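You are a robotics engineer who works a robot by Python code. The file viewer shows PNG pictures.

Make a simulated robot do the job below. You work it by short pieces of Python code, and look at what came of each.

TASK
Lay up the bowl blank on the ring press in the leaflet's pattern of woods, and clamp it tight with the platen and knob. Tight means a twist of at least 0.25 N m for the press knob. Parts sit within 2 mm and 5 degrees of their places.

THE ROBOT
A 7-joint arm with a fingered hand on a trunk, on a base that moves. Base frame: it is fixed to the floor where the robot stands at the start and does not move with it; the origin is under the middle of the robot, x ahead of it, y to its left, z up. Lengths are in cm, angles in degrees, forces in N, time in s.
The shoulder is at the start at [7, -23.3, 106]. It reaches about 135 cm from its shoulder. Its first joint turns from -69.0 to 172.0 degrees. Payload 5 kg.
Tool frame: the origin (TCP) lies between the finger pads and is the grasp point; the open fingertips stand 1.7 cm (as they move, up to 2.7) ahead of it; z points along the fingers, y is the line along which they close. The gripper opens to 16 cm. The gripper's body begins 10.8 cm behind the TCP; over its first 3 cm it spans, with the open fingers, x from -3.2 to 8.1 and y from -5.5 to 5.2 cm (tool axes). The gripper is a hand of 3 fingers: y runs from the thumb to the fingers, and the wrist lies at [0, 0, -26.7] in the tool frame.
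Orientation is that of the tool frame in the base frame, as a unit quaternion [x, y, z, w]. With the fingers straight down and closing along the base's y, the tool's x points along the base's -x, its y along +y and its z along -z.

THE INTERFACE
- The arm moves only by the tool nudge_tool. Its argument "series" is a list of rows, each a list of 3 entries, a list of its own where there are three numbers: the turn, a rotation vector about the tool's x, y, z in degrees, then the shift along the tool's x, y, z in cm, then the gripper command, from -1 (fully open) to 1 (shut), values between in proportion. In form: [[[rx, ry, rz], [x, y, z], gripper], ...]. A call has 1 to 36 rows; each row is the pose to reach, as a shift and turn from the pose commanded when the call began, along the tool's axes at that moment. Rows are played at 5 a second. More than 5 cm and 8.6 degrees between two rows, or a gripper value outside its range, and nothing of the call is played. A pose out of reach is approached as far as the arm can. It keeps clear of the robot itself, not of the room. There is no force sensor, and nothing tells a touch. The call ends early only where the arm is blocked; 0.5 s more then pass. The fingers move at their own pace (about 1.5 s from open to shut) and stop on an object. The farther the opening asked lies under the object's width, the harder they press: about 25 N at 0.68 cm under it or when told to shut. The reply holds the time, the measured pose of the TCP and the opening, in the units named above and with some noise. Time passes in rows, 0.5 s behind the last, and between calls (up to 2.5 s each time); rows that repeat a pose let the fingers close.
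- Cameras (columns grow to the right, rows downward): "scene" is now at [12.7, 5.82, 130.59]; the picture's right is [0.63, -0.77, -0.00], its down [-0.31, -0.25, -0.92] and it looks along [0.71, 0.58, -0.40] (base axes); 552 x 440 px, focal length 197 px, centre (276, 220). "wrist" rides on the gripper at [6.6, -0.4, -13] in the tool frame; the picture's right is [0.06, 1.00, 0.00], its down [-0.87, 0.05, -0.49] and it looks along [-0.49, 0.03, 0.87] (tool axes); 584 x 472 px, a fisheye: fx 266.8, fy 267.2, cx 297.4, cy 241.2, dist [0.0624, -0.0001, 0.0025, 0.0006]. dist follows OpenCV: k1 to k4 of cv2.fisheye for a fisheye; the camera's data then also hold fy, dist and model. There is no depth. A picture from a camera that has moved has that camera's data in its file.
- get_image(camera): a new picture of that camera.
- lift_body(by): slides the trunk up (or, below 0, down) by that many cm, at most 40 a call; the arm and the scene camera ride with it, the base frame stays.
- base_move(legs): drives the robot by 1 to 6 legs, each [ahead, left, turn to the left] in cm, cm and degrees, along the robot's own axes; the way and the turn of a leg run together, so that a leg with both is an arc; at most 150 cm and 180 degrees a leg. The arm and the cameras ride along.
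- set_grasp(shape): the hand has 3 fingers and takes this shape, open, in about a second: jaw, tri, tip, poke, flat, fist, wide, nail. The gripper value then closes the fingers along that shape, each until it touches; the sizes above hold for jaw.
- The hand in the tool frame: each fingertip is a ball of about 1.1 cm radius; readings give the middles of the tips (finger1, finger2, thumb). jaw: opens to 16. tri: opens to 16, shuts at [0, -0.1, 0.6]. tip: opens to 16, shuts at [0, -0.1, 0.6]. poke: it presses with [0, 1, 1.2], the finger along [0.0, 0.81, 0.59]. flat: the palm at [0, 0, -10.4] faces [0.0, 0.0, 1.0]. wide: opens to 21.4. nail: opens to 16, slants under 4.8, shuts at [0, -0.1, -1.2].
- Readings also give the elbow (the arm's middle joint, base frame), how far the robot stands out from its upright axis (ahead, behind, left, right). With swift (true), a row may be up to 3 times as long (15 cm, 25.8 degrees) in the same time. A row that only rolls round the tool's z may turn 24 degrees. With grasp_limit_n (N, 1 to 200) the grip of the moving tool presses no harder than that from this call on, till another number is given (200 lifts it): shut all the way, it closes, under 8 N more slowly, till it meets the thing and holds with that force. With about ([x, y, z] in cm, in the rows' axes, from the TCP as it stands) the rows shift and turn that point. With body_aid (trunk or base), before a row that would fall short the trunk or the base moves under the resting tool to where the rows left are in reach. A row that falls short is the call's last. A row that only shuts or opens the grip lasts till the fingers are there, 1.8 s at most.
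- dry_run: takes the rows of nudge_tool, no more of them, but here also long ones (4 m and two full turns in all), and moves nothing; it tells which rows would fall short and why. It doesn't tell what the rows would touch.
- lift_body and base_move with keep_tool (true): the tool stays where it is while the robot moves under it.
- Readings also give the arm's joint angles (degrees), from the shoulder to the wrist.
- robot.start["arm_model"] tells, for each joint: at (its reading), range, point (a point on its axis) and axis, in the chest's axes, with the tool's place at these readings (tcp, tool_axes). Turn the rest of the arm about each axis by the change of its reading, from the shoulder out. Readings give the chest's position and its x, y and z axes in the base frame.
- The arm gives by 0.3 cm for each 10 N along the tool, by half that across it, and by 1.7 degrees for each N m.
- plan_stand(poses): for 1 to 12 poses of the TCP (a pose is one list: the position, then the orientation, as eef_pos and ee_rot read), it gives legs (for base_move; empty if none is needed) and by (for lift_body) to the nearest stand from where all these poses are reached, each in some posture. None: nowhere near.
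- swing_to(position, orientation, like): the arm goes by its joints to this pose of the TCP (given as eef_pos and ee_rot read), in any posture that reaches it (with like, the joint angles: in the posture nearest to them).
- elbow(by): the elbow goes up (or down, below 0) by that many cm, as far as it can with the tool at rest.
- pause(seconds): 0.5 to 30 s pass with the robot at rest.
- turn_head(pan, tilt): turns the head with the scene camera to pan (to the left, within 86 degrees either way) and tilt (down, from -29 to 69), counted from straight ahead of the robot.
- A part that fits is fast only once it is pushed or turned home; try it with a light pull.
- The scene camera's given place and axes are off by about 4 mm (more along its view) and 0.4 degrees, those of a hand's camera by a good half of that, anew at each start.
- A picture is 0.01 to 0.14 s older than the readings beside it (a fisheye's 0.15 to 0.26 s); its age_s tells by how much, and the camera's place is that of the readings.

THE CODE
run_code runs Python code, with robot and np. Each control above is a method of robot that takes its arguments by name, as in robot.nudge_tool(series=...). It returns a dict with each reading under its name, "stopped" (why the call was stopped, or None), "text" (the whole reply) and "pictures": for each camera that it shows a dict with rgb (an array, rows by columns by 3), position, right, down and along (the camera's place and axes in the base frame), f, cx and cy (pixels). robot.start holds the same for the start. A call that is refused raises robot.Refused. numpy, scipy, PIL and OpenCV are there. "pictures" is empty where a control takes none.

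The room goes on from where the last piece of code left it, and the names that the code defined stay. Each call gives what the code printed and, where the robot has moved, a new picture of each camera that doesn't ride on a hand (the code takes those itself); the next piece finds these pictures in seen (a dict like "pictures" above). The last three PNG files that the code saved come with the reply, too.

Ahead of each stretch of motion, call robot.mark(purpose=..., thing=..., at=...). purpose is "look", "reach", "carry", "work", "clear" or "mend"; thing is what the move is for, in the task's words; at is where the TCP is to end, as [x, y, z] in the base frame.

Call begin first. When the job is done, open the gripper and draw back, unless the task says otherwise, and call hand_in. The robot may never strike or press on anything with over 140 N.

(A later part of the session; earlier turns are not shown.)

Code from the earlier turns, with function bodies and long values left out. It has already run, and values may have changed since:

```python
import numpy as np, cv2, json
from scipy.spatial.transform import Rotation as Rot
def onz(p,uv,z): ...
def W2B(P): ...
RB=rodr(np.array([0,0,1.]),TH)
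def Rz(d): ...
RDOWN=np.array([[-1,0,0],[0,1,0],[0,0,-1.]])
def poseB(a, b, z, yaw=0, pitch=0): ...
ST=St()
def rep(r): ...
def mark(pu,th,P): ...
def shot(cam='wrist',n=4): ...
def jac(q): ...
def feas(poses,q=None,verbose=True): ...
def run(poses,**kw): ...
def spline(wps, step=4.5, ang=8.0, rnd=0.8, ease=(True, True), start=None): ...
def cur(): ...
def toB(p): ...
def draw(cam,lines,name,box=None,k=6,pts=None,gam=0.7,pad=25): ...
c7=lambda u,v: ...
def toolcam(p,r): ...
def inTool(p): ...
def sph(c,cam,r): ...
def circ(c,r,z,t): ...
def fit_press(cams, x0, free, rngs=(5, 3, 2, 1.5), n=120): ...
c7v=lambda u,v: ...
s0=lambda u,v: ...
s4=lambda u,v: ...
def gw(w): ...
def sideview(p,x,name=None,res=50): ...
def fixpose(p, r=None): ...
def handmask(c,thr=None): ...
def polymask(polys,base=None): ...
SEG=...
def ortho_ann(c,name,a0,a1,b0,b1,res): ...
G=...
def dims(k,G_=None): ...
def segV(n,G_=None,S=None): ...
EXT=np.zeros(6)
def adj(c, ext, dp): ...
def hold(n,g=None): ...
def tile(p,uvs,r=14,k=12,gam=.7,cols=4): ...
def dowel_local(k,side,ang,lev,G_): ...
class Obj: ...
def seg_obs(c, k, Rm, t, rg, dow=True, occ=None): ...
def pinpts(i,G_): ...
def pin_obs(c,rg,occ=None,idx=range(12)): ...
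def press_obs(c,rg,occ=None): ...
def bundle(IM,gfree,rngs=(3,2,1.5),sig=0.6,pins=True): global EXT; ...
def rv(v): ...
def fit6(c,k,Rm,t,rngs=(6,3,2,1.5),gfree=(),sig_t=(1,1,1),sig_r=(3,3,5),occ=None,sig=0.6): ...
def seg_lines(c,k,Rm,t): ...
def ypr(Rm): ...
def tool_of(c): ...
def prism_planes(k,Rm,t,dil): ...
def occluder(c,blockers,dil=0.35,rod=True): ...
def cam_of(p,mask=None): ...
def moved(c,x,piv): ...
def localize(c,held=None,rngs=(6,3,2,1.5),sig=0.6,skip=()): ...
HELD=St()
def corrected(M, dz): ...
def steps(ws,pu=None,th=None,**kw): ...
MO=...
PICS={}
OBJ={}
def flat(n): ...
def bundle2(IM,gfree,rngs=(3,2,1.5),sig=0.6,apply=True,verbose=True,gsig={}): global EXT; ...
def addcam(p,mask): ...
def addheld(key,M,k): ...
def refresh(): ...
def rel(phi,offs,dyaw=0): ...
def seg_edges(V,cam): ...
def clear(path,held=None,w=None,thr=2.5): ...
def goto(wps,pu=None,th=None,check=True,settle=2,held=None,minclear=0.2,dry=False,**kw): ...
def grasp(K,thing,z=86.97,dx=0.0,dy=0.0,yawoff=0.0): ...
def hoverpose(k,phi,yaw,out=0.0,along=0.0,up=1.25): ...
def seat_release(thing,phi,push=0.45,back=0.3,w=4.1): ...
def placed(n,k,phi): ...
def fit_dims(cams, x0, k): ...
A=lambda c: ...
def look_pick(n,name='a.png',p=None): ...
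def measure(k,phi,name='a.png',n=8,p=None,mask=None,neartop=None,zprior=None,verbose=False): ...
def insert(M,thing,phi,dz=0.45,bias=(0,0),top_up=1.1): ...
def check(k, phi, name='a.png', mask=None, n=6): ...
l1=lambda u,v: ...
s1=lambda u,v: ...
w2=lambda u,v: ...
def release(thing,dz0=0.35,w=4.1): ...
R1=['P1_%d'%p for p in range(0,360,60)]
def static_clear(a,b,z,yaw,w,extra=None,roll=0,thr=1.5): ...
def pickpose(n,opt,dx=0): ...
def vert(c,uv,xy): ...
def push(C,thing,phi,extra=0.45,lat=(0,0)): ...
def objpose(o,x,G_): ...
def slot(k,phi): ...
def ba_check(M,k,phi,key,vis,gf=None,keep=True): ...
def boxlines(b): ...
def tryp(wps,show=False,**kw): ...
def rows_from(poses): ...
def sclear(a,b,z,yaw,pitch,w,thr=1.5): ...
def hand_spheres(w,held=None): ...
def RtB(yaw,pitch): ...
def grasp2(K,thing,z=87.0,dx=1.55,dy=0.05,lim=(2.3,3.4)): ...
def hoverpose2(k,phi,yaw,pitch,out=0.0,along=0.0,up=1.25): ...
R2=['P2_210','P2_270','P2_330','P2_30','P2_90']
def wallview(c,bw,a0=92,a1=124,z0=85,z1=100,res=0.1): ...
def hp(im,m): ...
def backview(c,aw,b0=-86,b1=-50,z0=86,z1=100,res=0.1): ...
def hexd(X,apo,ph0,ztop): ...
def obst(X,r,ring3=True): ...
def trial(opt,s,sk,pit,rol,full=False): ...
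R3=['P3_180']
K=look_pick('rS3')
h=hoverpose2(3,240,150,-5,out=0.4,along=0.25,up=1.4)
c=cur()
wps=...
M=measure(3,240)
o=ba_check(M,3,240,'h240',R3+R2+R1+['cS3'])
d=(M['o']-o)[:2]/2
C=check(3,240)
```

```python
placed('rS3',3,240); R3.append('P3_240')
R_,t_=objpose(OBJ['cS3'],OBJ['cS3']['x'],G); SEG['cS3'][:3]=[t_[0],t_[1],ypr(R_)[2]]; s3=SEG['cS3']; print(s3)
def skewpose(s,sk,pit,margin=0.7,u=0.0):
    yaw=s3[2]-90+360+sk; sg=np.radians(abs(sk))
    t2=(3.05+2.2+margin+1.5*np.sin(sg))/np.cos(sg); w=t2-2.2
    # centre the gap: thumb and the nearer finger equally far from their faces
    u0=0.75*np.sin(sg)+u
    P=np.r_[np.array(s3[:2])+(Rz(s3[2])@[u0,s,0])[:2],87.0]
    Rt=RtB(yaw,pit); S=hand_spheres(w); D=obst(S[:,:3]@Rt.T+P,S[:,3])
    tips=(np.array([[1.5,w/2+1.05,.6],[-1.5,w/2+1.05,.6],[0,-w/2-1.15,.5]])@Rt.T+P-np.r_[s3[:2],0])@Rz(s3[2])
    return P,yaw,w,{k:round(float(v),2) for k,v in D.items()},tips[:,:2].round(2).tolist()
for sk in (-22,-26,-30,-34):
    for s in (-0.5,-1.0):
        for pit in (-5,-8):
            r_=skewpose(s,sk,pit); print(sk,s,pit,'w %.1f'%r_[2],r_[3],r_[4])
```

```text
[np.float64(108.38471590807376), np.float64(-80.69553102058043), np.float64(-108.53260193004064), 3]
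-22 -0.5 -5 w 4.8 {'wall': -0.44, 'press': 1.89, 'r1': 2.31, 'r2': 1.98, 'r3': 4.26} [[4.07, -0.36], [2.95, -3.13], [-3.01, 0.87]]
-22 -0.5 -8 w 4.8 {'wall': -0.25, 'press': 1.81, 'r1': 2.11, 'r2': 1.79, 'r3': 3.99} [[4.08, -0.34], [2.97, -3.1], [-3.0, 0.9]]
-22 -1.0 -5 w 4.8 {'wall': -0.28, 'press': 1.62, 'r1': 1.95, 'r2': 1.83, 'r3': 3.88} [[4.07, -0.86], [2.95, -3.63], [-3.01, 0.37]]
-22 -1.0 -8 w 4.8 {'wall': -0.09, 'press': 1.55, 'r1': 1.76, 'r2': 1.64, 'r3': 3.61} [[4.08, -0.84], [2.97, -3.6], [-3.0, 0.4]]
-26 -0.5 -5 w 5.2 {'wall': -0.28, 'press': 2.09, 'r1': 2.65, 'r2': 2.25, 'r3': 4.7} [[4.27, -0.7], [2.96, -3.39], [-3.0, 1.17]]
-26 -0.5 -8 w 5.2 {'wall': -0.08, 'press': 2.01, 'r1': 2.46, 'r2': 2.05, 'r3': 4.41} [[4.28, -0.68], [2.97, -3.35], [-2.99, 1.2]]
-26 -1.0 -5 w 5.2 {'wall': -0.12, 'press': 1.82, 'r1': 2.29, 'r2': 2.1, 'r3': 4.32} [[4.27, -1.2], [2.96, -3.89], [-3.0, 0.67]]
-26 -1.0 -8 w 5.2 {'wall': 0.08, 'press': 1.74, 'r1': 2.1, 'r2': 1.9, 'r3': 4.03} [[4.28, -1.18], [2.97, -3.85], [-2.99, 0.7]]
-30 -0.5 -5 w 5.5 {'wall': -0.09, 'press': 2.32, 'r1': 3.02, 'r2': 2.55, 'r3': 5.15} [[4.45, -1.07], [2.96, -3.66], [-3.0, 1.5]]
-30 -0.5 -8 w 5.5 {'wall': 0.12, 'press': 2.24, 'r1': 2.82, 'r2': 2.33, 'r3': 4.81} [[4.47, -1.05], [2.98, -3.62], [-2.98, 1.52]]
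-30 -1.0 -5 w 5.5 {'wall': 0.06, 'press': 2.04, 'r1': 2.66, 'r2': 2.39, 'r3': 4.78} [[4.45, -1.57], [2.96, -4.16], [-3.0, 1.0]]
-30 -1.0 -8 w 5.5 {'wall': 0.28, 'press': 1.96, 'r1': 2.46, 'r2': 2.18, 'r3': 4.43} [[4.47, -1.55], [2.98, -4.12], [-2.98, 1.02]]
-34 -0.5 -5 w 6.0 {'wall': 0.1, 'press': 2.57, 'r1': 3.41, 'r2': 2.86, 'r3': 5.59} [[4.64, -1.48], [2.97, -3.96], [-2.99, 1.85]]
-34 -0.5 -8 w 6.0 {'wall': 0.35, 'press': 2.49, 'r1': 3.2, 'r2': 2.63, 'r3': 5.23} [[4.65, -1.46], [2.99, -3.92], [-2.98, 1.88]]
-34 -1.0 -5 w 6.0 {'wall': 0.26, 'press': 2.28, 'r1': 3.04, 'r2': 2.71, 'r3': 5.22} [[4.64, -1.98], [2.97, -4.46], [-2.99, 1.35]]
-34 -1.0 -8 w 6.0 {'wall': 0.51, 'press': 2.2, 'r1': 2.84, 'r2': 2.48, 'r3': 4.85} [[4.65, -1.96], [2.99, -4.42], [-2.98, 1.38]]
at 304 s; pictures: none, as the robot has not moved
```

```python
POLY=np.array([[1.58,-4.18],[1.58,4.18],[-1.58,2.36],[-1.58,-2.36]])
def pdist(p):
    d=[]
    for i in range(4):
        A_,B_=POLY[i],POLY[(i+1)%4]; t=np.clip((p-A_)@(B_-A_)/((B_-A_)@(B_-A_)),0,1); d.append(np.linalg.norm(p-A_-t*(B_-A_)))
    from matplotlib.path import Path
    return min(d)*(-1 if Path(POLY).contains_point(p) else 1)
def pdist(p): return -cv2.pointPolygonTest((POLY*100).astype(np.float32),(float(p[0]*100),float(p[1]*100)),True)/100
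def ev(opt,u,s,sk,pit,w):
    yaw=s3[2]+(90 if opt=='F' else 270)+sk; P=np.r_[np.array(s3[:2])+(Rz(s3[2])@[u,s,0])[:2],87.0]
    Rt=RtB(yaw,pit); S=hand_spheres(w); D=obst(S[:,:3]@Rt.T+P,S[:,3])
    tips=((np.array([[1.5,w/2+1.1,.6],[-1.5,w/2+1.1,.6],[0,-w/2-1.1,.5]])@Rt.T+P-np.r_[s3[:2],0])@Rz(s3[2]))[:,:2]
    D['gap']=min(pdist(t) for t in tips)-1.1
    return D,tips,P,yaw
from scipy.optimize import minimize
for opt,pit in (('F',5),('F',7),('T',-7)):
    for sk in (-18,-22,-26,-30):
        best=None
        for s0 in (-1,0,1):
            f=lambda x:-min(ev(opt,x[0],x[1],sk,pit,x[2])[0].values())+(0 if opt=='F' else 3*max(0,-3.6-ev(opt,x[0],x[1],sk,pit,x[2])[1][1,1]))
            r_=minimize(f,[0,s0,4.4],method='Nelder-Mead',options=dict(initial_simplex=np.array([0,s0,4.4])+np.vstack([np.zeros(3),0.3*np.eye(3)]),xatol=.01,fatol=.005))
            if best is None or r_.fun<best.fun: best=r_
        D,tips,P,yaw=ev(opt,best.x[0],best.x[1],sk,pit,best.x[2])
        print(opt,pit,sk,best.x,{k:round(float(v),2) for k,v in D.items()},tips.round(1).tolist())
```

```text
F 5 -18 [-0.31  0.14  4.51] {'wall': 0.21, 'press': 0.21, 'r1': 0.75, 'r2': 0.94, 'r3': 2.86, 'gap': 0.22} [[-3.9, -0.2], [-3.0, 2.6], [2.9, -0.9]]
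F 5 -22 [-4.43  7.74 14.  ] {'wall': 0.52, 'press': 4.14, 'r1': 3.24, 'r2': 6.13, 'r3': 5.87, 'gap': 0.52} [[-12.5, 9.4], [-11.4, 12.2], [3.1, 4.7]]
F 5 -26 [-0.24  0.24  5.56] {'wall': 0.59, 'press': 0.59, 'r1': 1.42, 'r2': 1.27, 'r3': 3.65, 'gap': 0.59} [[-4.4, 0.6], [-3.0, 3.3], [3.3, -1.4]]
F 5 -30 [-1.55  2.76 10.42] {'wall': 1.26, 'press': 1.48, 'r1': 2.57, 'r2': 2.78, 'r3': 5.0, 'gap': 1.26} [[-7.7, 4.7], [-6.2, 7.2], [3.9, -0.4]]
F 7 -18 [-0.23  0.22  4.41] {'wall': 0.25, 'press': 0.25, 'r1': 0.74, 'r2': 0.92, 'r3': 2.81, 'gap': 0.25} [[-3.8, -0.1], [-2.9, 2.7], [2.9, -0.7]]
F 7 -22 [-0.45  0.75  5.44] {'wall': 0.43, 'press': 0.43, 'r1': 1.21, 'r2': 0.92, 'r3': 3.35, 'gap': 0.43} [[-4.5, 0.9], [-3.4, 3.6], [3.1, -0.6]]
F 7 -26 [-2.11  3.28 10.9 ] {'wall': 1.2, 'press': 1.13, 'r1': 2.02, 'r2': 2.53, 'r3': 4.43, 'gap': 1.12} [[-8.6, 4.9], [-7.3, 7.6], [3.8, 0.5]]
F 7 -30 [-1.45  3.04 10.09] {'wall': 1.22, 'press': 1.72, 'r1': 2.74, 'r2': 2.89, 'r3': 5.04, 'gap': 1.22} [[-7.5, 4.9], [-6.0, 7.5], [3.9, 0.0]]
T -7 -18 [-1.68  1.59  8.72] {'wall': 0.4, 'press': 0.75, 'r1': 1.74, 'r2': 1.47, 'r3': 3.8, 'gap': 0.4} [[4.0, 1.4], [3.1, -1.4], [-6.9, 3.3]]
T -7 -22 [-0.86 -0.3   7.65] {'wall': 0.5, 'press': 0.5, 'r1': 1.37, 'r2': 0.65, 'r3': 3.36, 'gap': 0.5} [[4.3, -0.7], [3.2, -3.5], [-5.4, 1.6]]
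T -7 -26 [-1.24  0.21  9.4 ] {'wall': 0.67, 'press': 0.67, 'r1': 1.75, 'r2': 1.15, 'r3': 3.94, 'gap': 0.67} [[4.7, -0.9], [3.4, -3.6], [-6.4, 2.8]]
T -7 -30 [-3.12  1.85 14.68] {'wall': 0.8, 'press': 1.42, 'r1': 1.85, 'r2': 2.88, 'r3': 4.33, 'gap': 0.8} [[5.0, -1.0], [3.5, -3.6], [-10.4, 6.1]]
at 304 s; pictures: none, as the robot has not moved
```

```python
def touch_s(tips,sk): return tips[1,1]+(tips[1,0]-2.68)*np.tan(np.radians(abs(sk)))
sol={}
for sk in (-24,-26,-28,-30):
  for w in (8.5,9.5):
    def f(x):
        D,tips,P,yaw=ev('T',x[0],x[1],sk,-6,w); D['gap']+=0.15
        return -min(D.values())+3*abs(touch_s(tips,sk)+3.6)
    r_=minimize(f,[-1,0],method='Nelder-Mead',options=dict(initial_simplex=np.array([-1,0])+np.vstack([np.zeros(2),0.3*np.eye(2)]),xatol=.005,fatol=.002))
    D,tips,P,yaw=ev('T',*r_.x,sk,-6,w); sol[sk,w]=(r_.x,P,yaw)
    print(sk,w,r_.x,{k:round(float(v),2) for k,v in D.items()},tips.round(1).tolist(),P,yaw)
def ringclear(path,w=None):
    best={}; prev=(ST.P,ST.R,ST.g)
    for n,(P,R,g) in enumerate(path):
        for t in (0.34,0.67,1):
            Pb=W2B(prev[0]*(1-t)+P*t); Rb=RB.T@prev[1]@Rot.from_rotvec(t*Rot.from_matrix(prev[1].T@R).as_rotvec()).as_matrix()
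            S=hand_spheres(w or max(2.7,8*(1-g))); D=obst(S[:,:3]@Rb.T+Pb,S[:,3])
            for k,v in D.items():
                if k not in best or v<best[k][0]: best[k]=(round(float(v),2),n)
        prev=(P,R,g)
    return best
```

```text
-24 8.5 [-0.73 -0.52] {'wall': 0.48, 'press': 0.48, 'r1': 1.47, 'r2': 0.89, 'r3': 3.59, 'gap': 0.9} [[4.8, -1.3], [3.6, -4.0], [-5.6, 1.7]] [108.12 -79.84  87.  ] 137.46739806995936
-24 9.5 [-0.77 -0.5 ] {'wall': 0.28, 'press': 0.28, 'r1': 1.36, 'r2': 0.84, 'r3': 3.57, 'gap': 1.31} [[5.2, -1.5], [4.0, -4.2], [-6.1, 1.9]] [108.16 -79.8   87.  ] 137.46739806995936
-26 8.5 [-0.91 -0.26] {'wall': 0.7, 'press': 0.7, 'r1': 1.74, 'r2': 0.94, 'r3': 3.89, 'gap': 0.59} [[4.6, -1.2], [3.3, -3.9], [-5.7, 2.1]] [108.43 -79.75  87.  ] 135.46739806995936
-26 9.5 [-0.99 -0.22] {'wall': 0.53, 'press': 0.53, 'r1': 1.64, 'r2': 0.9, 'r3': 3.86, 'gap': 0.96} [[4.9, -1.4], [3.6, -4.1], [-6.2, 2.4]] [108.49 -79.68  87.  ] 135.46739806995936
-28 8.5 [-0.82 -0.12] {'wall': 0.71, 'press': 1.05, 'r1': 2.11, 'r2': 1.29, 'r3': 4.28, 'gap': 0.55} [[4.6, -1.3], [3.2, -3.9], [-5.5, 2.4]] [108.53 -79.88  87.  ] 133.46739806995936
-28 9.5 [-1.2   0.08] {'wall': 0.76, 'press': 0.81, 'r1': 1.94, 'r2': 1.35, 'r3': 4.18, 'gap': 0.61} [[4.7, -1.3], [3.3, -3.9], [-6.3, 2.9]] [108.84 -79.58  87.  ] 133.46739806995936
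-30 8.5 [-0.7  0. ] {'wall': 0.69, 'press': 1.4, 'r1': 2.49, 'r2': 1.64, 'r3': 4.68, 'gap': 0.54} [[4.7, -1.3], [3.2, -3.9], [-5.3, 2.7]] [108.61 -80.03  87.  ] 131.46739806995936
-30 9.5 [-1.08  0.22] {'wall': 0.74, 'press': 1.2, 'r1': 2.34, 'r2': 1.74, 'r3': 4.59, 'gap': 0.59} [[4.8, -1.4], [3.3, -3.9], [-6.1, 3.2]] [108.94 -79.74  87.  ] 131.46739806995936
at 304 s; pictures: none, as the robot has not moved
```

```python
release('red short segment',dz0=0.25,w=3.9)
c=cur(); g=gw(3.9); gW=gw(8.8); o=np.array([np.cos(np.radians(240)),np.sin(np.radians(240))])
wps=[(c[0]+.1*o[0],c[1]+.1*o[1],96.3,c[3],-5,g),(102.5,-73,96.6,146,-5,g),(107,-77.8,95.6,137,-6,gw(7)),(108.6,-79.1,93,134.5,-6,gW),(108.6,-79.2,90.5,134.5,-6,gW)]
path=spline([cur()]+[list(w) for w in wps],rnd=0.6,step=3.5); print(ringclear(path[2:]) )
goto(wps,'reach','cream short segment',settle=3,rnd=0.6,step=3.5,minclear=0.3)
p=shot(n=8); PICS['cS3']=[p]; print(ST.last['fingertips'])
c=cam_of(p,MO)
L=seg_lines(c,3,Rz(s3[2]),np.array([s3[0],s3[1],G['zt']]))
draw(c,L,'a.png',box=(0,0,584,472),k=2,gam=0.6);
```

```text
t 305.5 B [101.91 -67.68  93.53] err [-0.13 -0.03 -0.03] rot [0.03 0.04 0.01] w 3.78 q [94.5, 100.6, -112.7, 78.1, -67.6, -0.3, -145.8] elb [ 58.21 -63.16 143.32] chz 145.23
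{'wall': (1.26, 4), 'press': (1.57, 4), 'r1': (2.02, 4), 'r2': (1.19, 0), 'r3': (-0.66, 0)}
clearance {'sidewall': (1.21, 9), 'rod': (0.58, 0)} rows 10
n 10 maxerr 0.00 min margins [76. 46. 30. 47. 13. 99. 24.] end [  83.   87. -117.   49.  -58.   16. -140.]
t 307.8 B [108.74 -79.07  90.46] err [ 0.14  0.13 -0.04] rot [ 0.04  0.17 -0.32] w 8.69 q [91.3, 87.3, -124.9, 49.8, -58.1, 16.9, -139.8] elb [ 69.92 -58.2  143.65] chz 145.48
[[1.51, 5.42, 0.72], [-1.52, 5.45, 0.6], [0.0, -5.62, 0.49]]
at 308 s; pictures: scene, a.png
```

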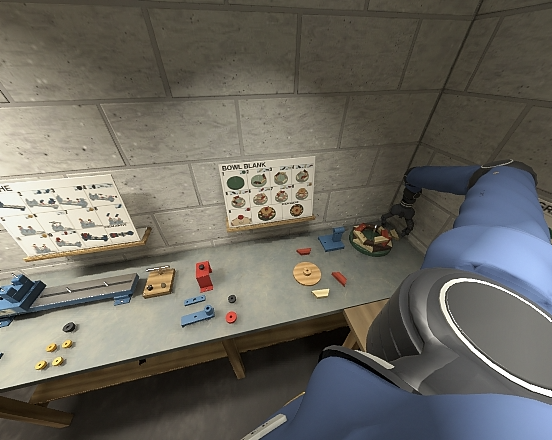

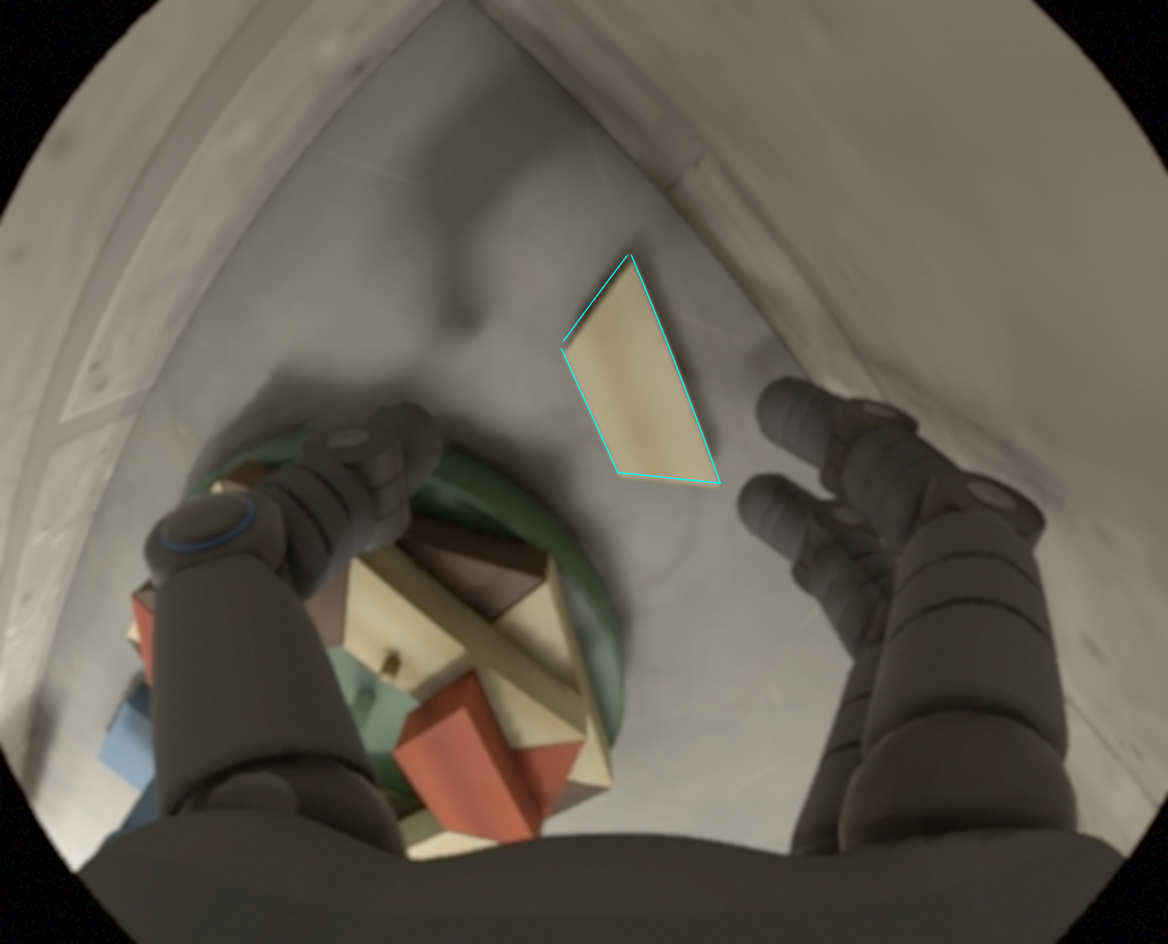

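```python
c=toB(p); c['mask']=np.zeros_like(MO); c=adj(c,EXT,np.zeros(6))
Rm,t,inf=fit6(c,3,Rz(s3[2]),np.array([s3[0],s3[1],G['zt']-.05]),rngs=(4,2,1.5),sig_t=(1,1,.1),sig_r=(.15,.15,5))
Pt,Rt=tool_of(c); print(t,ypr(Rm),inf['rms'],'model',s3,'tcp-cmd',Pt-W2B(ST.P))
S=hand_spheres(8.7)[:45]; L=[]
for s_ in S[[0,4,9,15,19,24,30,34,39]]:
    X=Pt+Rt@s_[:3]; v=X-c['position']; v/=np.linalg.norm(v); e1=np.cross(v,[0,0,1.]); e1/=np.linalg.norm(e1); e2=np.cross(v,e1)
    L.append(np.array([X+s_[3]*(e1*np.cos(a_)+e2*np.sin(a_)) for a_ in np.linspace(0,2*np.pi,30)]))
L+=seg_lines(c,3,Rm,t)
draw(c,L,'a.png',box=(40,100,560,380),k=3,gam=0.6);
Kc=dict(t=t,R=Rm,Pt=Pt,Rt=Rt)
```

```text
[108.12 -80.61  84.99] [   0.01   -0.02 -108.73] 0.2278847370240468 model [np.float64(108.38471590807376), np.float64(-80.69553102058043), np.float64(-108.53260193004064), 3] tcp-cmd [ 0.06 -0.05 -0.02]
at 308 s; pictures: a.png
```

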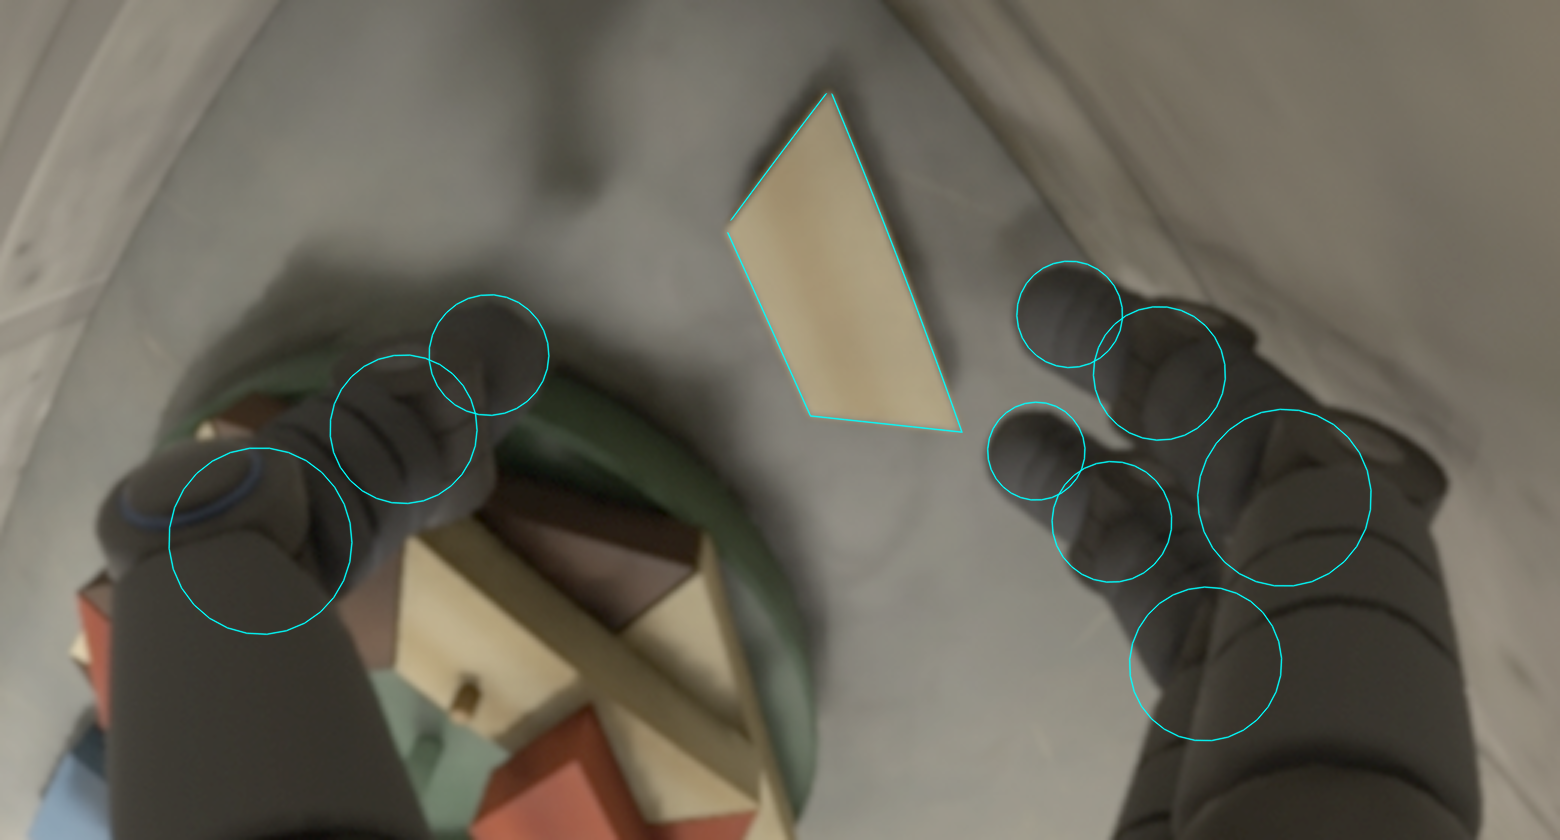

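```python
def ray_tool(u,v):
    X=onz(c,np.array([u,v]),80.0); d=Rt.T@(np.ravel(X)-c['position']); return Rt.T@(c['position']-Pt),d/np.linalg.norm(d)
def onx(u,v,x):
    o_,d=ray_tool(u,v); return o_+d*(x-o_[0])/d[0]
for x in (2.4,2.6,2.8):
    print('finger x',x,'w2.7',onx(460,236,x)[1:],'w4.4',onx(471.5,240,x)[1:],'w8.7',onx(493.3,246.7,x)[1:],'DIP 2.7',onx(392,200,x)[1:],'DIP8.7',onx(435,206.7,x)[1:])
for x in (1.0,1.2,1.4):
    print('thumb x',x,'w2.7',onx(141,255,x)[1:],'w4.4',onx(128.5,255,x)[1:],'w8.7',onx(103.3,263.3,x)[1:],'DIP 2.7',onx(226,220,x)[1:],'DIP8.7',onx(175,220,x)[1:])
draw(c,[],'a.png',box=(370,170,550,300),k=7,gam=0.5);
```

```text
finger x 2.4 w2.7 [ 6.14 -4.7 ] w4.4 [ 6.54 -4.98] w8.7 [ 7.37 -5.41] DIP 2.7 [ 4.31 -1.33] DIP8.7 [ 6.51 -1.66]
finger x 2.6 w2.7 [ 5.81 -5.12] w4.4 [ 6.19 -5.37] w8.7 [ 6.97 -5.78] DIP 2.7 [ 4.07 -1.91] DIP8.7 [ 6.16 -2.22]
finger x 2.8 w2.7 [ 5.48 -5.53] w4.4 [ 5.84 -5.77] w8.7 [ 6.58 -6.16] DIP 2.7 [ 3.83 -2.49] DIP8.7 [ 5.81 -2.79]
thumb x 1.0 w2.7 [-6.16 -5.12] w4.4 [-6.7  -5.19] w8.7 [-7.48 -5.88] DIP 2.7 [-3.51 -1.71] DIP8.7 [-6.02 -1.96]
thumb x 1.2 w2.7 [-5.95 -5.41] w4.4 [-6.47 -5.48] w8.7 [-7.22 -6.14] DIP 2.7 [-3.4  -2.13] DIP8.7 [-5.81 -2.37]
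thumb x 1.4 w2.7 [-5.74 -5.7 ] w4.4 [-6.24 -5.76] w8.7 [-6.96 -6.41] DIP 2.7 [-3.29 -2.54] DIP8.7 [-5.61 -2.78]
at 308 s; pictures: a.png
```

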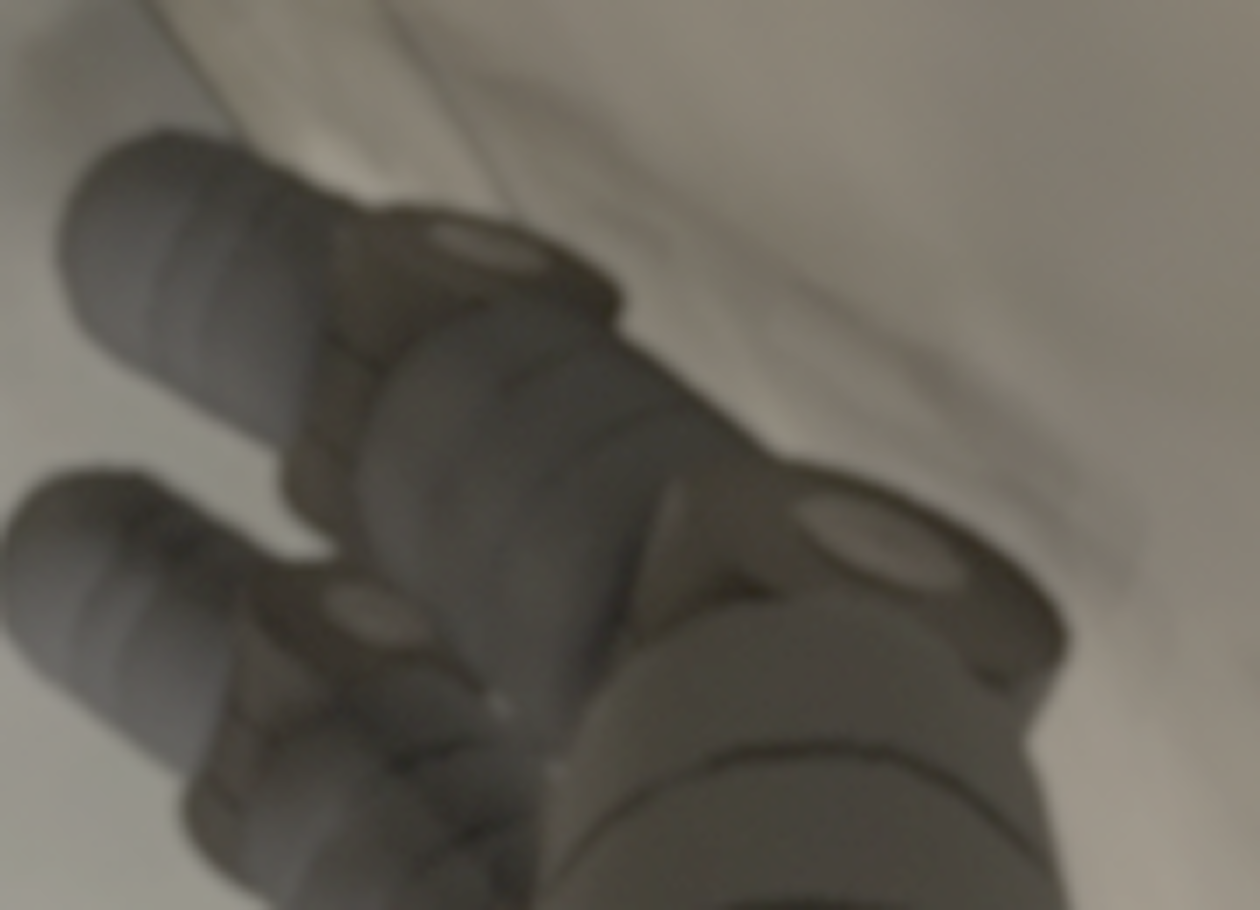

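```python
def hand_spheres(w,held=None):
    I=lambda a:np.interp(w,[2.7,4.4,8.7,16],a); S=[]
    def chain(pts,rs):
        for (p_,q,r1,r2) in zip(pts[:-1],pts[1:],rs[:-1],rs[1:]):
            for t in np.linspace(0,1,5): S.append([*(np.array(p_)*(1-t)+np.array(q)*t),r1*(1-t)+r2*t])
    chain([(0,-w/2-1.15,.5),(0,-I([3.45,4.25,5.9,8.8]),I([-2.1,-2.15,-2.3,-2.4])),(0,-I([6.05,6.53,7.3,8.1]),I([-5.35,-5.45,-6.05,-6.5])),(0,-3.7,-11.5)],[1.15,1.2,1.25,1.35])
    for x in (-1.5,1.5): chain([(x,w/2+1.05,.6),(x,I([4.15,4.75,6.2,8.8]),I([-1.9,-2.05,-2.2,-2.3])),(x,I([5.83,6.2,7.0,7.9]),I([-5.15,-5.4,-5.8,-6.3])),(x,3.5,-11.5)],[1.0,1.1,1.15,1.25])
    for y in (-2.5,0,2.4): S.append([0,y,-13.7,3.2])
    for z in (-17,-20,-23): S.append([0,0,z,3.9])
    S+=[[0,0,-26.7,4.9],[6.6,-.4,-13.9,1.8],[4.5,-.4,-14.5,1.3]]
    if held:
        L,w_,h=dims(held)
        for x in np.linspace(-L/2+1.6,L/2-1.6,5): S.append([x+HELD.t[0],0,0.3,1.55])
    return np.array(S)
sol={}
for sk in (-27,-29,-31):
  for w in (8.7,9.7,10.7):
    def f(x):
        D,tips,P,yaw=ev('T',x[0],x[1],sk,-6,w); D['gap']+=0.3
        return -min(D.values())+3*abs(touch_s(tips,sk)+3.55)
    r_=minimize(f,[-1,0],method='Nelder-Mead',options=dict(initial_simplex=np.array([-1,0])+np.vstack([np.zeros(2),0.3*np.eye(2)]),xatol=.005,fatol=.002))
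    D,tips,P,yaw=ev('T',*r_.x,sk,-6,w); sol[sk,w]=(r_.x,P,yaw)
    print(sk,w,r_.x,{k:round(float(v),2) for k,v in D.items()},tips.round(1).tolist(),P,round(yaw,1))
```

```text
-27 8.7 [-1.22  0.04] {'wall': 0.61, 'press': 0.79, 'r1': 1.85, 'r2': 1.2, 'r3': 3.88, 'gap': 0.31} [[4.3, -1.0], [3.0, -3.7], [-6.1, 2.6]] [108.81 -79.55  87.  ] 134.5
-27 9.7 [-1.34  0.1 ] {'wall': 0.63, 'press': 0.62, 'r1': 1.74, 'r2': 1.31, 'r3': 3.81, 'gap': 0.63} [[4.7, -1.2], [3.3, -3.9], [-6.6, 2.9]] [108.91 -79.45  87.  ] 134.5
-27 10.7 [-1.32  0.09] {'wall': 0.53, 'press': 0.52, 'r1': 1.67, 'r2': 1.35, 'r3': 3.78, 'gap': 1.1} [[5.1, -1.5], [3.8, -4.1], [-7.0, 3.1]] [108.89 -79.48  87.  ] 134.5
-29 8.7 [-1.09  0.17] {'wall': 0.6, 'press': 1.16, 'r1': 2.25, 'r2': 1.59, 'r3': 4.3, 'gap': 0.3} [[4.4, -1.1], [3.0, -3.7], [-5.8, 2.9]] [108.9  -79.72  87.  ] 132.5
-29 9.7 [-1.38  0.34] {'wall': 0.75, 'press': 0.98, 'r1': 2.1, 'r2': 1.76, 'r3': 4.2, 'gap': 0.45} [[4.6, -1.2], [3.1, -3.8], [-6.6, 3.3]] [109.14 -79.49  87.  ] 132.5
-29 10.7 [-1.64  0.48] {'wall': 0.86, 'press': 0.85, 'r1': 1.97, 'r2': 1.91, 'r3': 4.11, 'gap': 0.63} [[4.8, -1.3], [3.3, -3.9], [-7.3, 3.7]] [109.36 -79.29  87.  ] 132.5
-31 8.7 [-0.96  0.3 ] {'wall': 0.6, 'press': 1.52, 'r1': 2.64, 'r2': 1.96, 'r3': 4.73, 'gap': 0.3} [[4.5, -1.2], [3.0, -3.7], [-5.6, 3.2]] [108.98 -79.88  87.  ] 130.5
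-31 9.7 [-1.24  0.47] {'wall': 0.74, 'press': 1.39, 'r1': 2.52, 'r2': 2.15, 'r3': 4.65, 'gap': 0.44} [[4.7, -1.3], [3.1, -3.8], [-6.3, 3.6]] [109.23 -79.67  87.  ] 130.5
-31 10.7 [-1.55  0.66] {'wall': 0.87, 'press': 1.28, 'r1': 2.4, 'r2': 2.35, 'r3': 4.56, 'gap': 0.57} [[4.8, -1.3], [3.2, -3.9], [-7.0, 4.0]] [109.5  -79.44  87.  ] 130.5
at 308 s; pictures: none, as the robot has not moved
```

```python
gW=gw(10.0); tgt=[108.78,-79.32,87.03,133.5,-6,gW]
print(ev('T',*(((np.array([109.1,-79.45])-np.array(s3[:2]))@Rz(s3[2])[:2,:2])),-28,-6,10.0)[:2])
ws=[[108.72,-79.28,89.7,133.8,-6,gw(9.5)],[108.78,-79.32,88.6,133.5,-6,gW],[108.78,-79.32,87.5,133.5,-6,gW],tgt,tgt]
ws+=[tgt[:5]+[gw(w_)] for w_ in (9.2,8.4,7.6,6.8,6.0,5.2,4.5,4.0,4.0,4.0)]
r=steps(ws,'reach','cream short segment'); print(r['fingertips'])
p=shot(n=8); c=cam_of(p,MO); Pt,Rt=tool_of(c)
draw(c,[],'a.png',box=(30,0,570,420),k=2);
```

```text
({'wall': np.float64(0.6882251401607307), 'press': np.float64(0.7900203030382198), 'r1': np.float64(1.9148135666658668), 'r2': np.float64(1.6050532758999192), 'r3': np.float64(4.011372631729566), 'gap': 0.6267843627929686}, array([[ 4.71, -1.21],
       [ 3.31, -3.84],
       [-6.77,  3.19]]))
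t 313.6 B [108.84 -79.21  87.13] err [0.06 0.11 0.1 ] rot [-0.01  0.05 -0.24] w 4.03 q [85.0, 84.9, -126.3, 48.2, -51.6, 21.2, -134.7] elb [ 70.98 -56.9  142.56] chz 145.49
[[1.41, 3.13, 0.68], [-1.49, 3.06, 0.58], [0.07, -3.29, 0.55]]
at 314 s; pictures: scene, a.png
```

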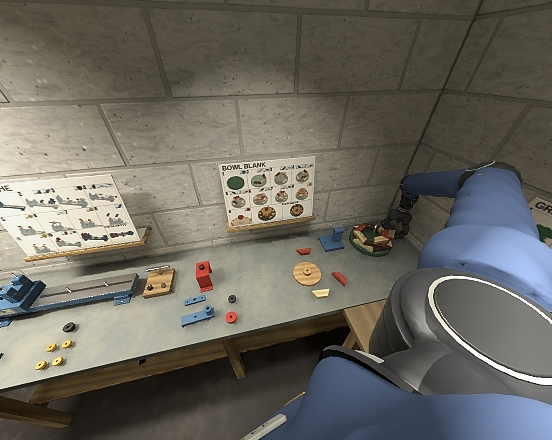

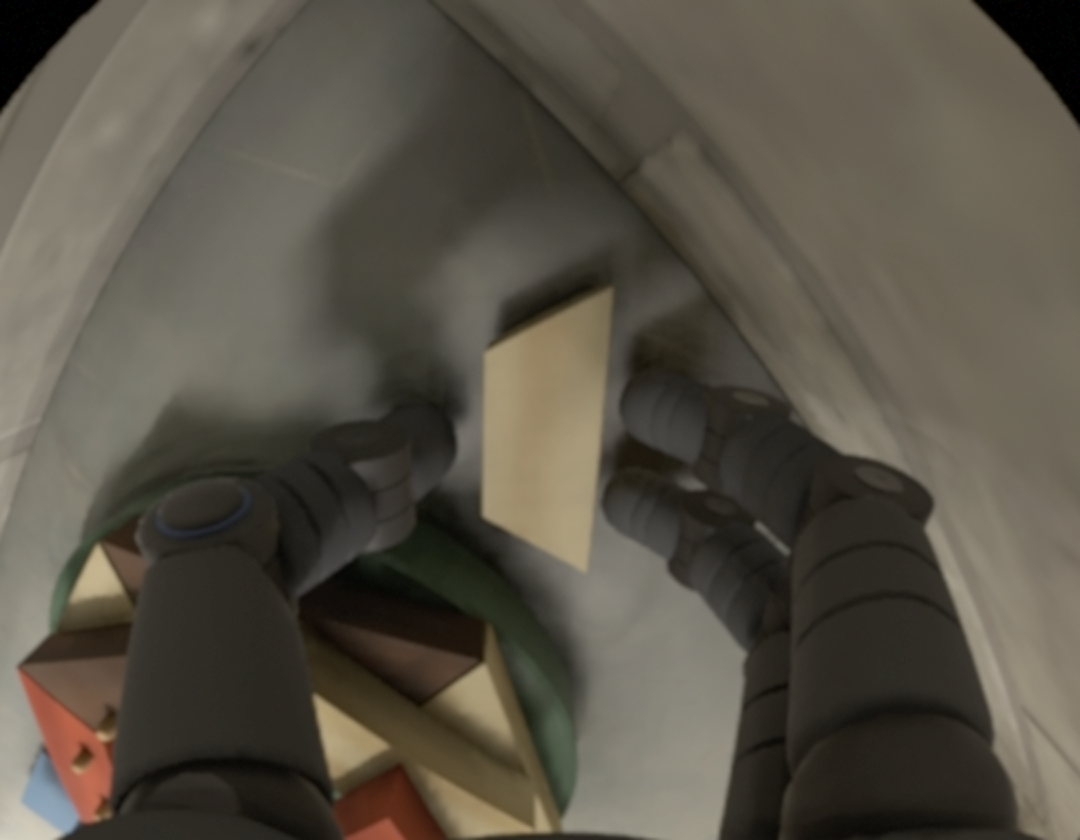

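```python
c2,i2=localize(c); Pt,Rt=tool_of(c2); print('cam',i2['x'],i2['rms'],i2['n'],'tcp',Pt,'tcp-cmd',Pt-W2B(ST.P))
Rh=Rz(133.5)@RDOWN; best=None
for dx0 in (-0.5,0,0.5):
    Rm,t,inf=fit6(c2,3,Rz(223.5),np.r_[(Pt+Rh@[dx0,0,0])[:2],G['zt']],rngs=(8,4,2,1.5),sig_t=(1,1,.1),sig_r=(.15,.15,5))
    print(t,ypr(Rm),inf['rms'],len(inf['m']),'in hand',Rh.T@(t-Pt))
    if best is None or len(inf['m'])*(1-inf['rms'])>best[0]: best=(len(inf['m'])*(1-inf['rms']),Rm,t,inf)
_,Rm,t,inf=best
draw(c2,seg_lines(c2,3,Rm,t),'a.png',box=(30,0,570,420),k=2,pts=np.vstack([inf['m'],i2['m']]))
yw=ypr(Rm)[2]+270
for dx in (1.5,1.6):
  for dy in (0,-0.2):
    for w in (2.8,3.7,4.0):
        P=np.r_[(t-Rz(yw)@RDOWN@[dx,dy,0])[:2],87.05]; S=hand_spheres(w)
        print(dx,dy,w,{k:round(float(v),2) for k,v in obst(S[:,:3]@RtB(yw,-6).T+P,S[:,3]).items()})
```

```text
cam [ 0.33  0.04 -0.03 -0.15  0.05  0.  ] 0.22401284757888226 221 tcp [109.09 -79.44  87.  ] tcp-cmd [ 0.31 -0.12 -0.03]
[108.41 -78.86  85.04] [  -0.01    0.   -135.57] 0.25460014227214495 79 in hand [-0.89  0.1   1.95]
[109.11 -79.59  84.97] [   0.02   -0.03 -135.53] 0.32633698566388497 113 in hand [0.12 0.09 2.03]
[109.11 -79.59  84.97] [   0.02   -0.03 -135.53] 0.32691945143136736 113 in hand [0.12 0.09 2.03]
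1.5 0 2.8 {'wall': 2.4, 'press': 0.52, 'r1': 1.05, 'r2': 0.4, 'r3': 2.96}
1.5 0 3.7 {'wall': 2.28, 'press': 0.35, 'r1': 0.99, 'r2': 0.26, 'r3': 2.91}
1.5 0 4.0 {'wall': 2.23, 'press': 0.29, 'r1': 0.96, 'r2': 0.21, 'r3': 2.89}
1.5 -0.2 2.8 {'wall': 2.26, 'press': 0.61, 'r1': 1.1, 'r2': 0.52, 'r3': 3.01}
1.5 -0.2 3.7 {'wall': 2.14, 'press': 0.43, 'r1': 1.03, 'r2': 0.38, 'r3': 2.96}
1.5 -0.2 4.0 {'wall': 2.09, 'press': 0.37, 'r1': 1.01, 'r2': 0.33, 'r3': 2.94}
1.6 0 2.8 {'wall': 2.48, 'press': 0.44, 'r1': 0.96, 'r2': 0.33, 'r3': 2.86}
1.6 0 3.7 {'wall': 2.35, 'press': 0.26, 'r1': 0.9, 'r2': 0.19, 'r3': 2.81}
1.6 0 4.0 {'wall': 2.31, 'press': 0.21, 'r1': 0.88, 'r2': 0.15, 'r3': 2.79}
1.6 -0.2 2.8 {'wall': 2.34, 'press': 0.53, 'r1': 1.01, 'r2': 0.46, 'r3': 2.91}
1.6 -0.2 3.7 {'wall': 2.21, 'press': 0.35, 'r1': 0.94, 'r2': 0.32, 'r3': 2.86}
1.6 -0.2 4.0 {'wall': 2.17, 'press': 0.29, 'r1': 0.92, 'r2': 0.27, 'r3': 2.84}
at 314 s; pictures: a.png
```

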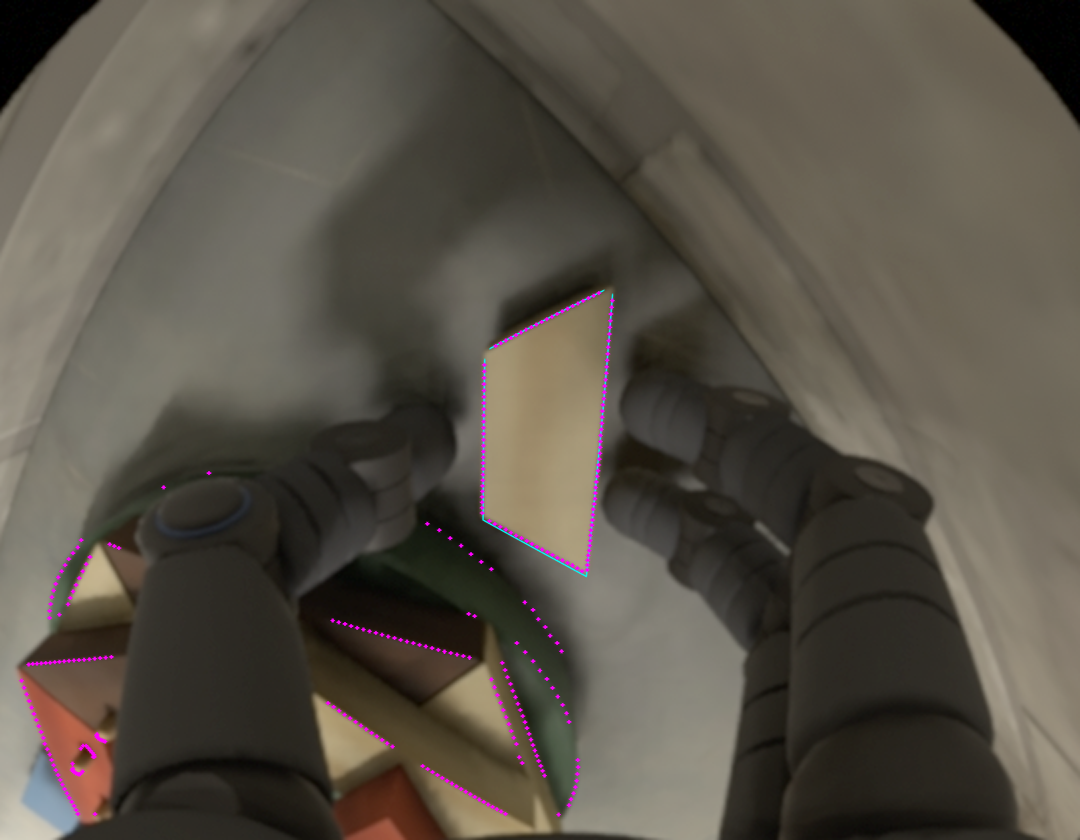

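```python
cc=cur(); yw=134.45; Rh=Rz(yw)@RDOWN
P=np.r_[(t-Rh@[1.52,-0.12,0])[:2],0]; sh=P[:2]-Pt[:2]; print(sh)
tg=[cc[0]+sh[0],cc[1]+sh[1],87.03,yw,-6,cc[5]]
ws=[list(np.array(cc)+(np.array(tg)-np.array(cc))*f_) for f_ in (0.35,0.75,1,1)]+[tg[:5]+[1.0]]
r=steps(ws,'reach','cream short segment'); print(r['gripper_width'],r['fingertips'])
Rt_=RtB(yw,-6); HELD.k=3; HELD.n='cS3'; HELD.R=Rt_.T@Rz(yw+90); HELD.t=Rt_.T@Rh@np.array([1.57,0.05,87.03-85.25])
h=hoverpose2(3,300,-150,-6,out=0.4,along=0.25,up=1.4); print(h)
c=cur(); o=np.array([np.cos(np.radians(300)),np.sin(np.radians(300))])
pA=spline([c,[c[0],c[1],92,yw,-6,1],[c[0]+0.5,c[1]+0.5,96,yw-4,-4,1],[110.3,-75.3,97,yw-22,0,1]],rnd=0.5)
yaws=np.linspace(yw-22,-128,13)[1:]
pB=[poseB(110.3,-75.3,97,y_,0)+(1.0,) for y_ in yaws]
pC=spline([[110.3,-75.3,97,-128,0,1],[h[0]+1.2*o[0],h[1]+1.2*o[1],96.8,-148,-5,1],h],rnd=0.5)
path=pA+pB+pC; path+=[path[-1]]*3
print(len(path),clear(path,3),ringclear(path[:len(pA)+len(pB)])); feas(path)
print(robot.dry_run(series=rows_from(path))['text'])
```

```text
[-1.13  0.85]
t 315.6 B [107.7  -78.48  87.06] err [ 0.05 -0.01  0.03] rot [-0.05 -0.06  0.07] w 2.88 q [86.3, 87.2, -125.1, 52.1, -52.6, 17.9, -135.9] elb [ 69.49 -57.76 142.93] chz 145.48
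2.88 [[1.55, 2.47, 0.7], [-1.51, 2.5, 0.58], [-0.03, -2.48, 0.4]]
[np.float64(108.49698678619293), np.float64(-69.42851093778485), np.float64(94.96820873762239), np.float64(-150.1565571581984), -6, 1.0]
clearance {'sidewall': (2.42, 0), 'rod': (0.5, 21)} rows 25
25 0.5 {'wall': (2.47, 0), 'press': (0.6, 0), 'r1': (1.03, 0), 'r2': (0.75, 0), 'r3': (2.37, 11)}
n 25 maxerr 0.00 min margins [75. 54. 23. 42. 11. 98. 24.] end [  89.   93. -110.   63.  -66.   12.  148.]
every row is in reach
fingertips at the last pose, as now bent (base frame): [[130.3, 19.4, 94.6], [129.3, 16.6, 94.3], [125.2, 19.6, 94.6]]
at 316 s; pictures: scene
```

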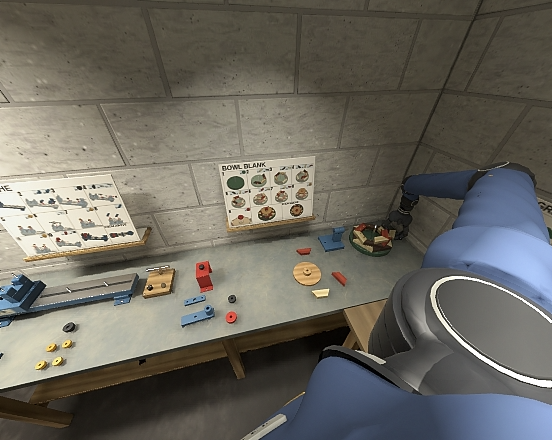

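```python
mark('carry','cream short segment',path[-1][0])
r=run(path); ST.yaw=h[3]; rep(r)
assert not ST.bad
M=measure(3,300)
```

```text
t 321.0 B [108.47 -69.44  95.  ] err [-0.03 -0.02  0.03] rot [ 0.32  0.05 -0.07] w 2.83 q [71.4, 93.1, -93.5, 63.5, -65.1, 13.7, 149.0] elb [ 65.06 -60.41 145.09] chz 145.52
   neartop False [1.52 0.08 1.88] [-0.03  0.  ] rms 0.141 n 74
   neartop True [1.53 0.09 1.86] [-0.51 -0.07] rms 0.153 n 77
held [1.52 0.08 1.88] False | cam [ 0.16  0.06  0.    0.06  0.26 -0.09] rms 0.35 n 480 | tcp-cmd [ 0.18 -0.1  -0.  ] tcp over seat 3.23
  off slot (out,along,up) [0.47 0.51 1.51] tilt/yaw [-0.22  0.19  1.48]
at 321 s; pictures: scene, a.png
```

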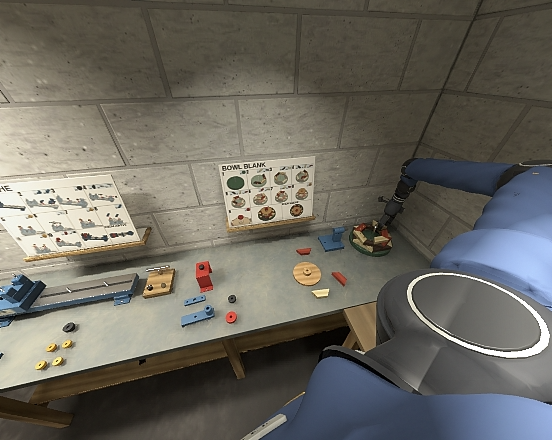

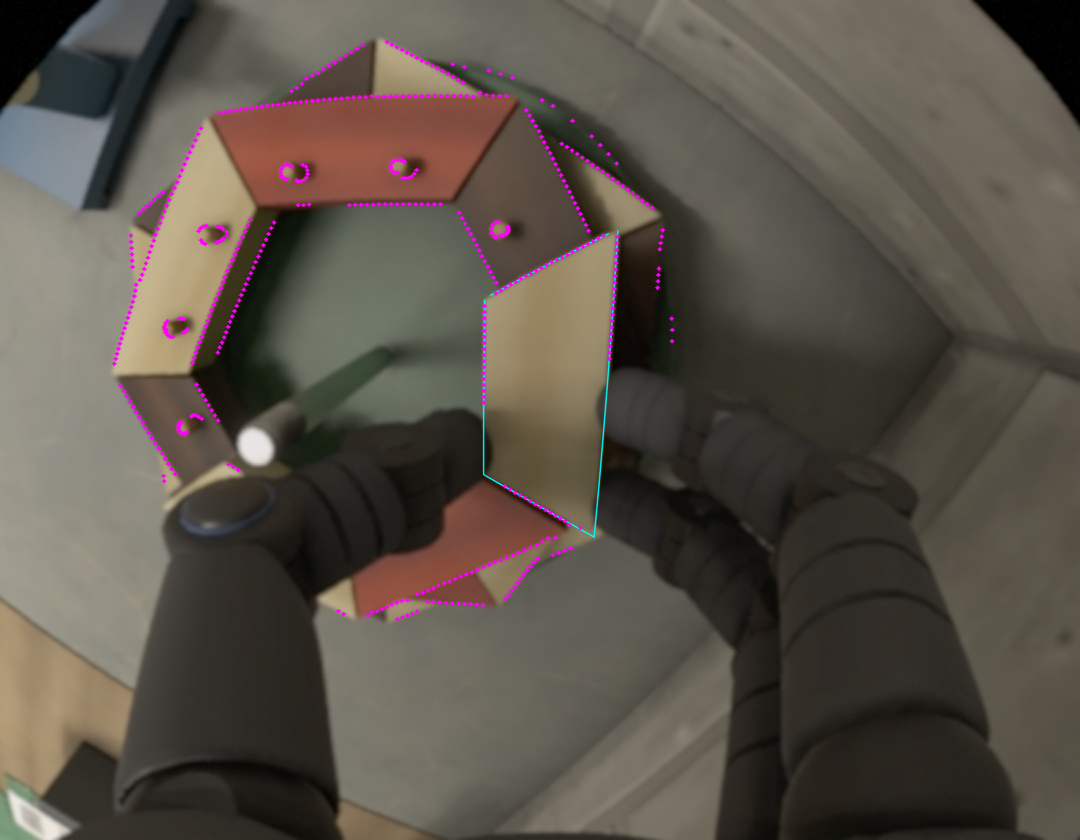

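```python
OBJ['P3_240']['sig']=np.array([.06,.06,.04,.4,.4,.8])
o=ba_check(M,3,300,'h300',R3+R2+R1)
d=(M['o']-o)[:2]/2; print(d)
assert np.abs(d).max()<0.06
M['e'][2]-=0.2
insert(M,'cream short segment',300,bias=(0.03+d[0],0.02+d[1]),top_up=1.2,dz=0.42)
C=check(3,300)
```

```text
rms 0.265 {'zt': '85.08±0.18', 'h1': '1.69±0.01', 'h3': '1.68±0.01', 'w1': '3.02±0.01', 'w3': '3.21±0.01', 'L1': '11.44±0.02', 'L3': '8.43±0.02', 'pa': '106.61±0.02', 'pb': '-63.55±0.02', 'pz': '87.78±0.18', 'pR': '11.50±0.02', 'pr': '9.03±0.02', 'pth': '14.82±0.09', 'ph': '0.90±0.02', 'ds1': '2.12±0.00', 'du1': '-0.60±0.00', 'dh': '0.84±0.01', 'dr': '0.27±0.00', 'ap1': '8.51±0.02', 'seat': '0.27±0.01', 'L2': '10.08±0.02', 'w2': '3.22±0.01', 'h2': '1.75±0.01', 'ds2': '1.74±0.00', 'du2': '-0.70±0.00', 'ap2': '7.23±0.02', 'gap': '0.08±0.01'}
ext [-0.08 -0.03  0.09 -0.07  0.02 -0.1 ] [0.02 0.02 0.18 0.03 0.05 0.08]
dp [ 0.15  0.1   0.01 -0.06  0.13 -0.2 ]
BA off slot [0.42 0.52 1.56] [-0.27 -0.09  1.42] held [1.53 0.09 1.93] rms 0.13
P3_180 [ 0.04  0.03  0.01 -0.07  0.08  1.31]
P3_240 [-0.01  0.18 -0.02 -0.22 -0.03 -0.26]
P2_210 [-0.05 -0.01  0.01  0.11  0.34 -0.22]
P2_270 [-0.02 -0.03  0.02 -0.01  0.13  0.32]
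P2_330 [-0.04 -0.   -0.01 -0.03  0.1   0.26]
P2_30 [ 0.03  0.04  0.    0.09  0.14 -0.13]
P2_90 [ 0.06 -0.04  0.01 -0.03 -0.32 -0.17]
P2_150 [ 0.02  0.   -0.03  0.13  0.1  -0.23]
P1_0 [-0.01 -0.    0.01  0.09 -0.44 -0.04]
P1_60 [ 0.01  0.    0.01 -0.09  0.28  0.17]
P1_120 [ 0.03 -0.01  0.02 -0.17 -0.21  0.06]
P1_180 [-0.01 -0.03 -0.03 -0.16  0.17  0.1 ]
P1_240 [ 0.    0.01 -0.01  0.25 -0.05 -0.26]
P1_300 [-0.02 -0.01 -0.   -0.03  0.11  0.  ]
[ 0.03 -0.  ]
t 322.8 B [107.83 -69.32  93.96] err [-0.01 -0.04  0.08] rot [ 0.03  0.11 -0.04] w 2.8 q [70.4, 93.5, -94.4, 65.0, -63.0, 13.5, 151.7] elb [ 64.74 -60.82 145.08] chz 145.52
cam [ 0.   -0.05 -0.07 -0.04  0.15 -0.06] rms 0.31 | tcp-cmd [ 0.19 -0.11 -0.04] | rigid [0.08 0.02 0.47] | refit [0.07 0.09 0.42] [-0.41 -0.27  0.05] rms 0.10
at 323 s; pictures: scene, a.png
```

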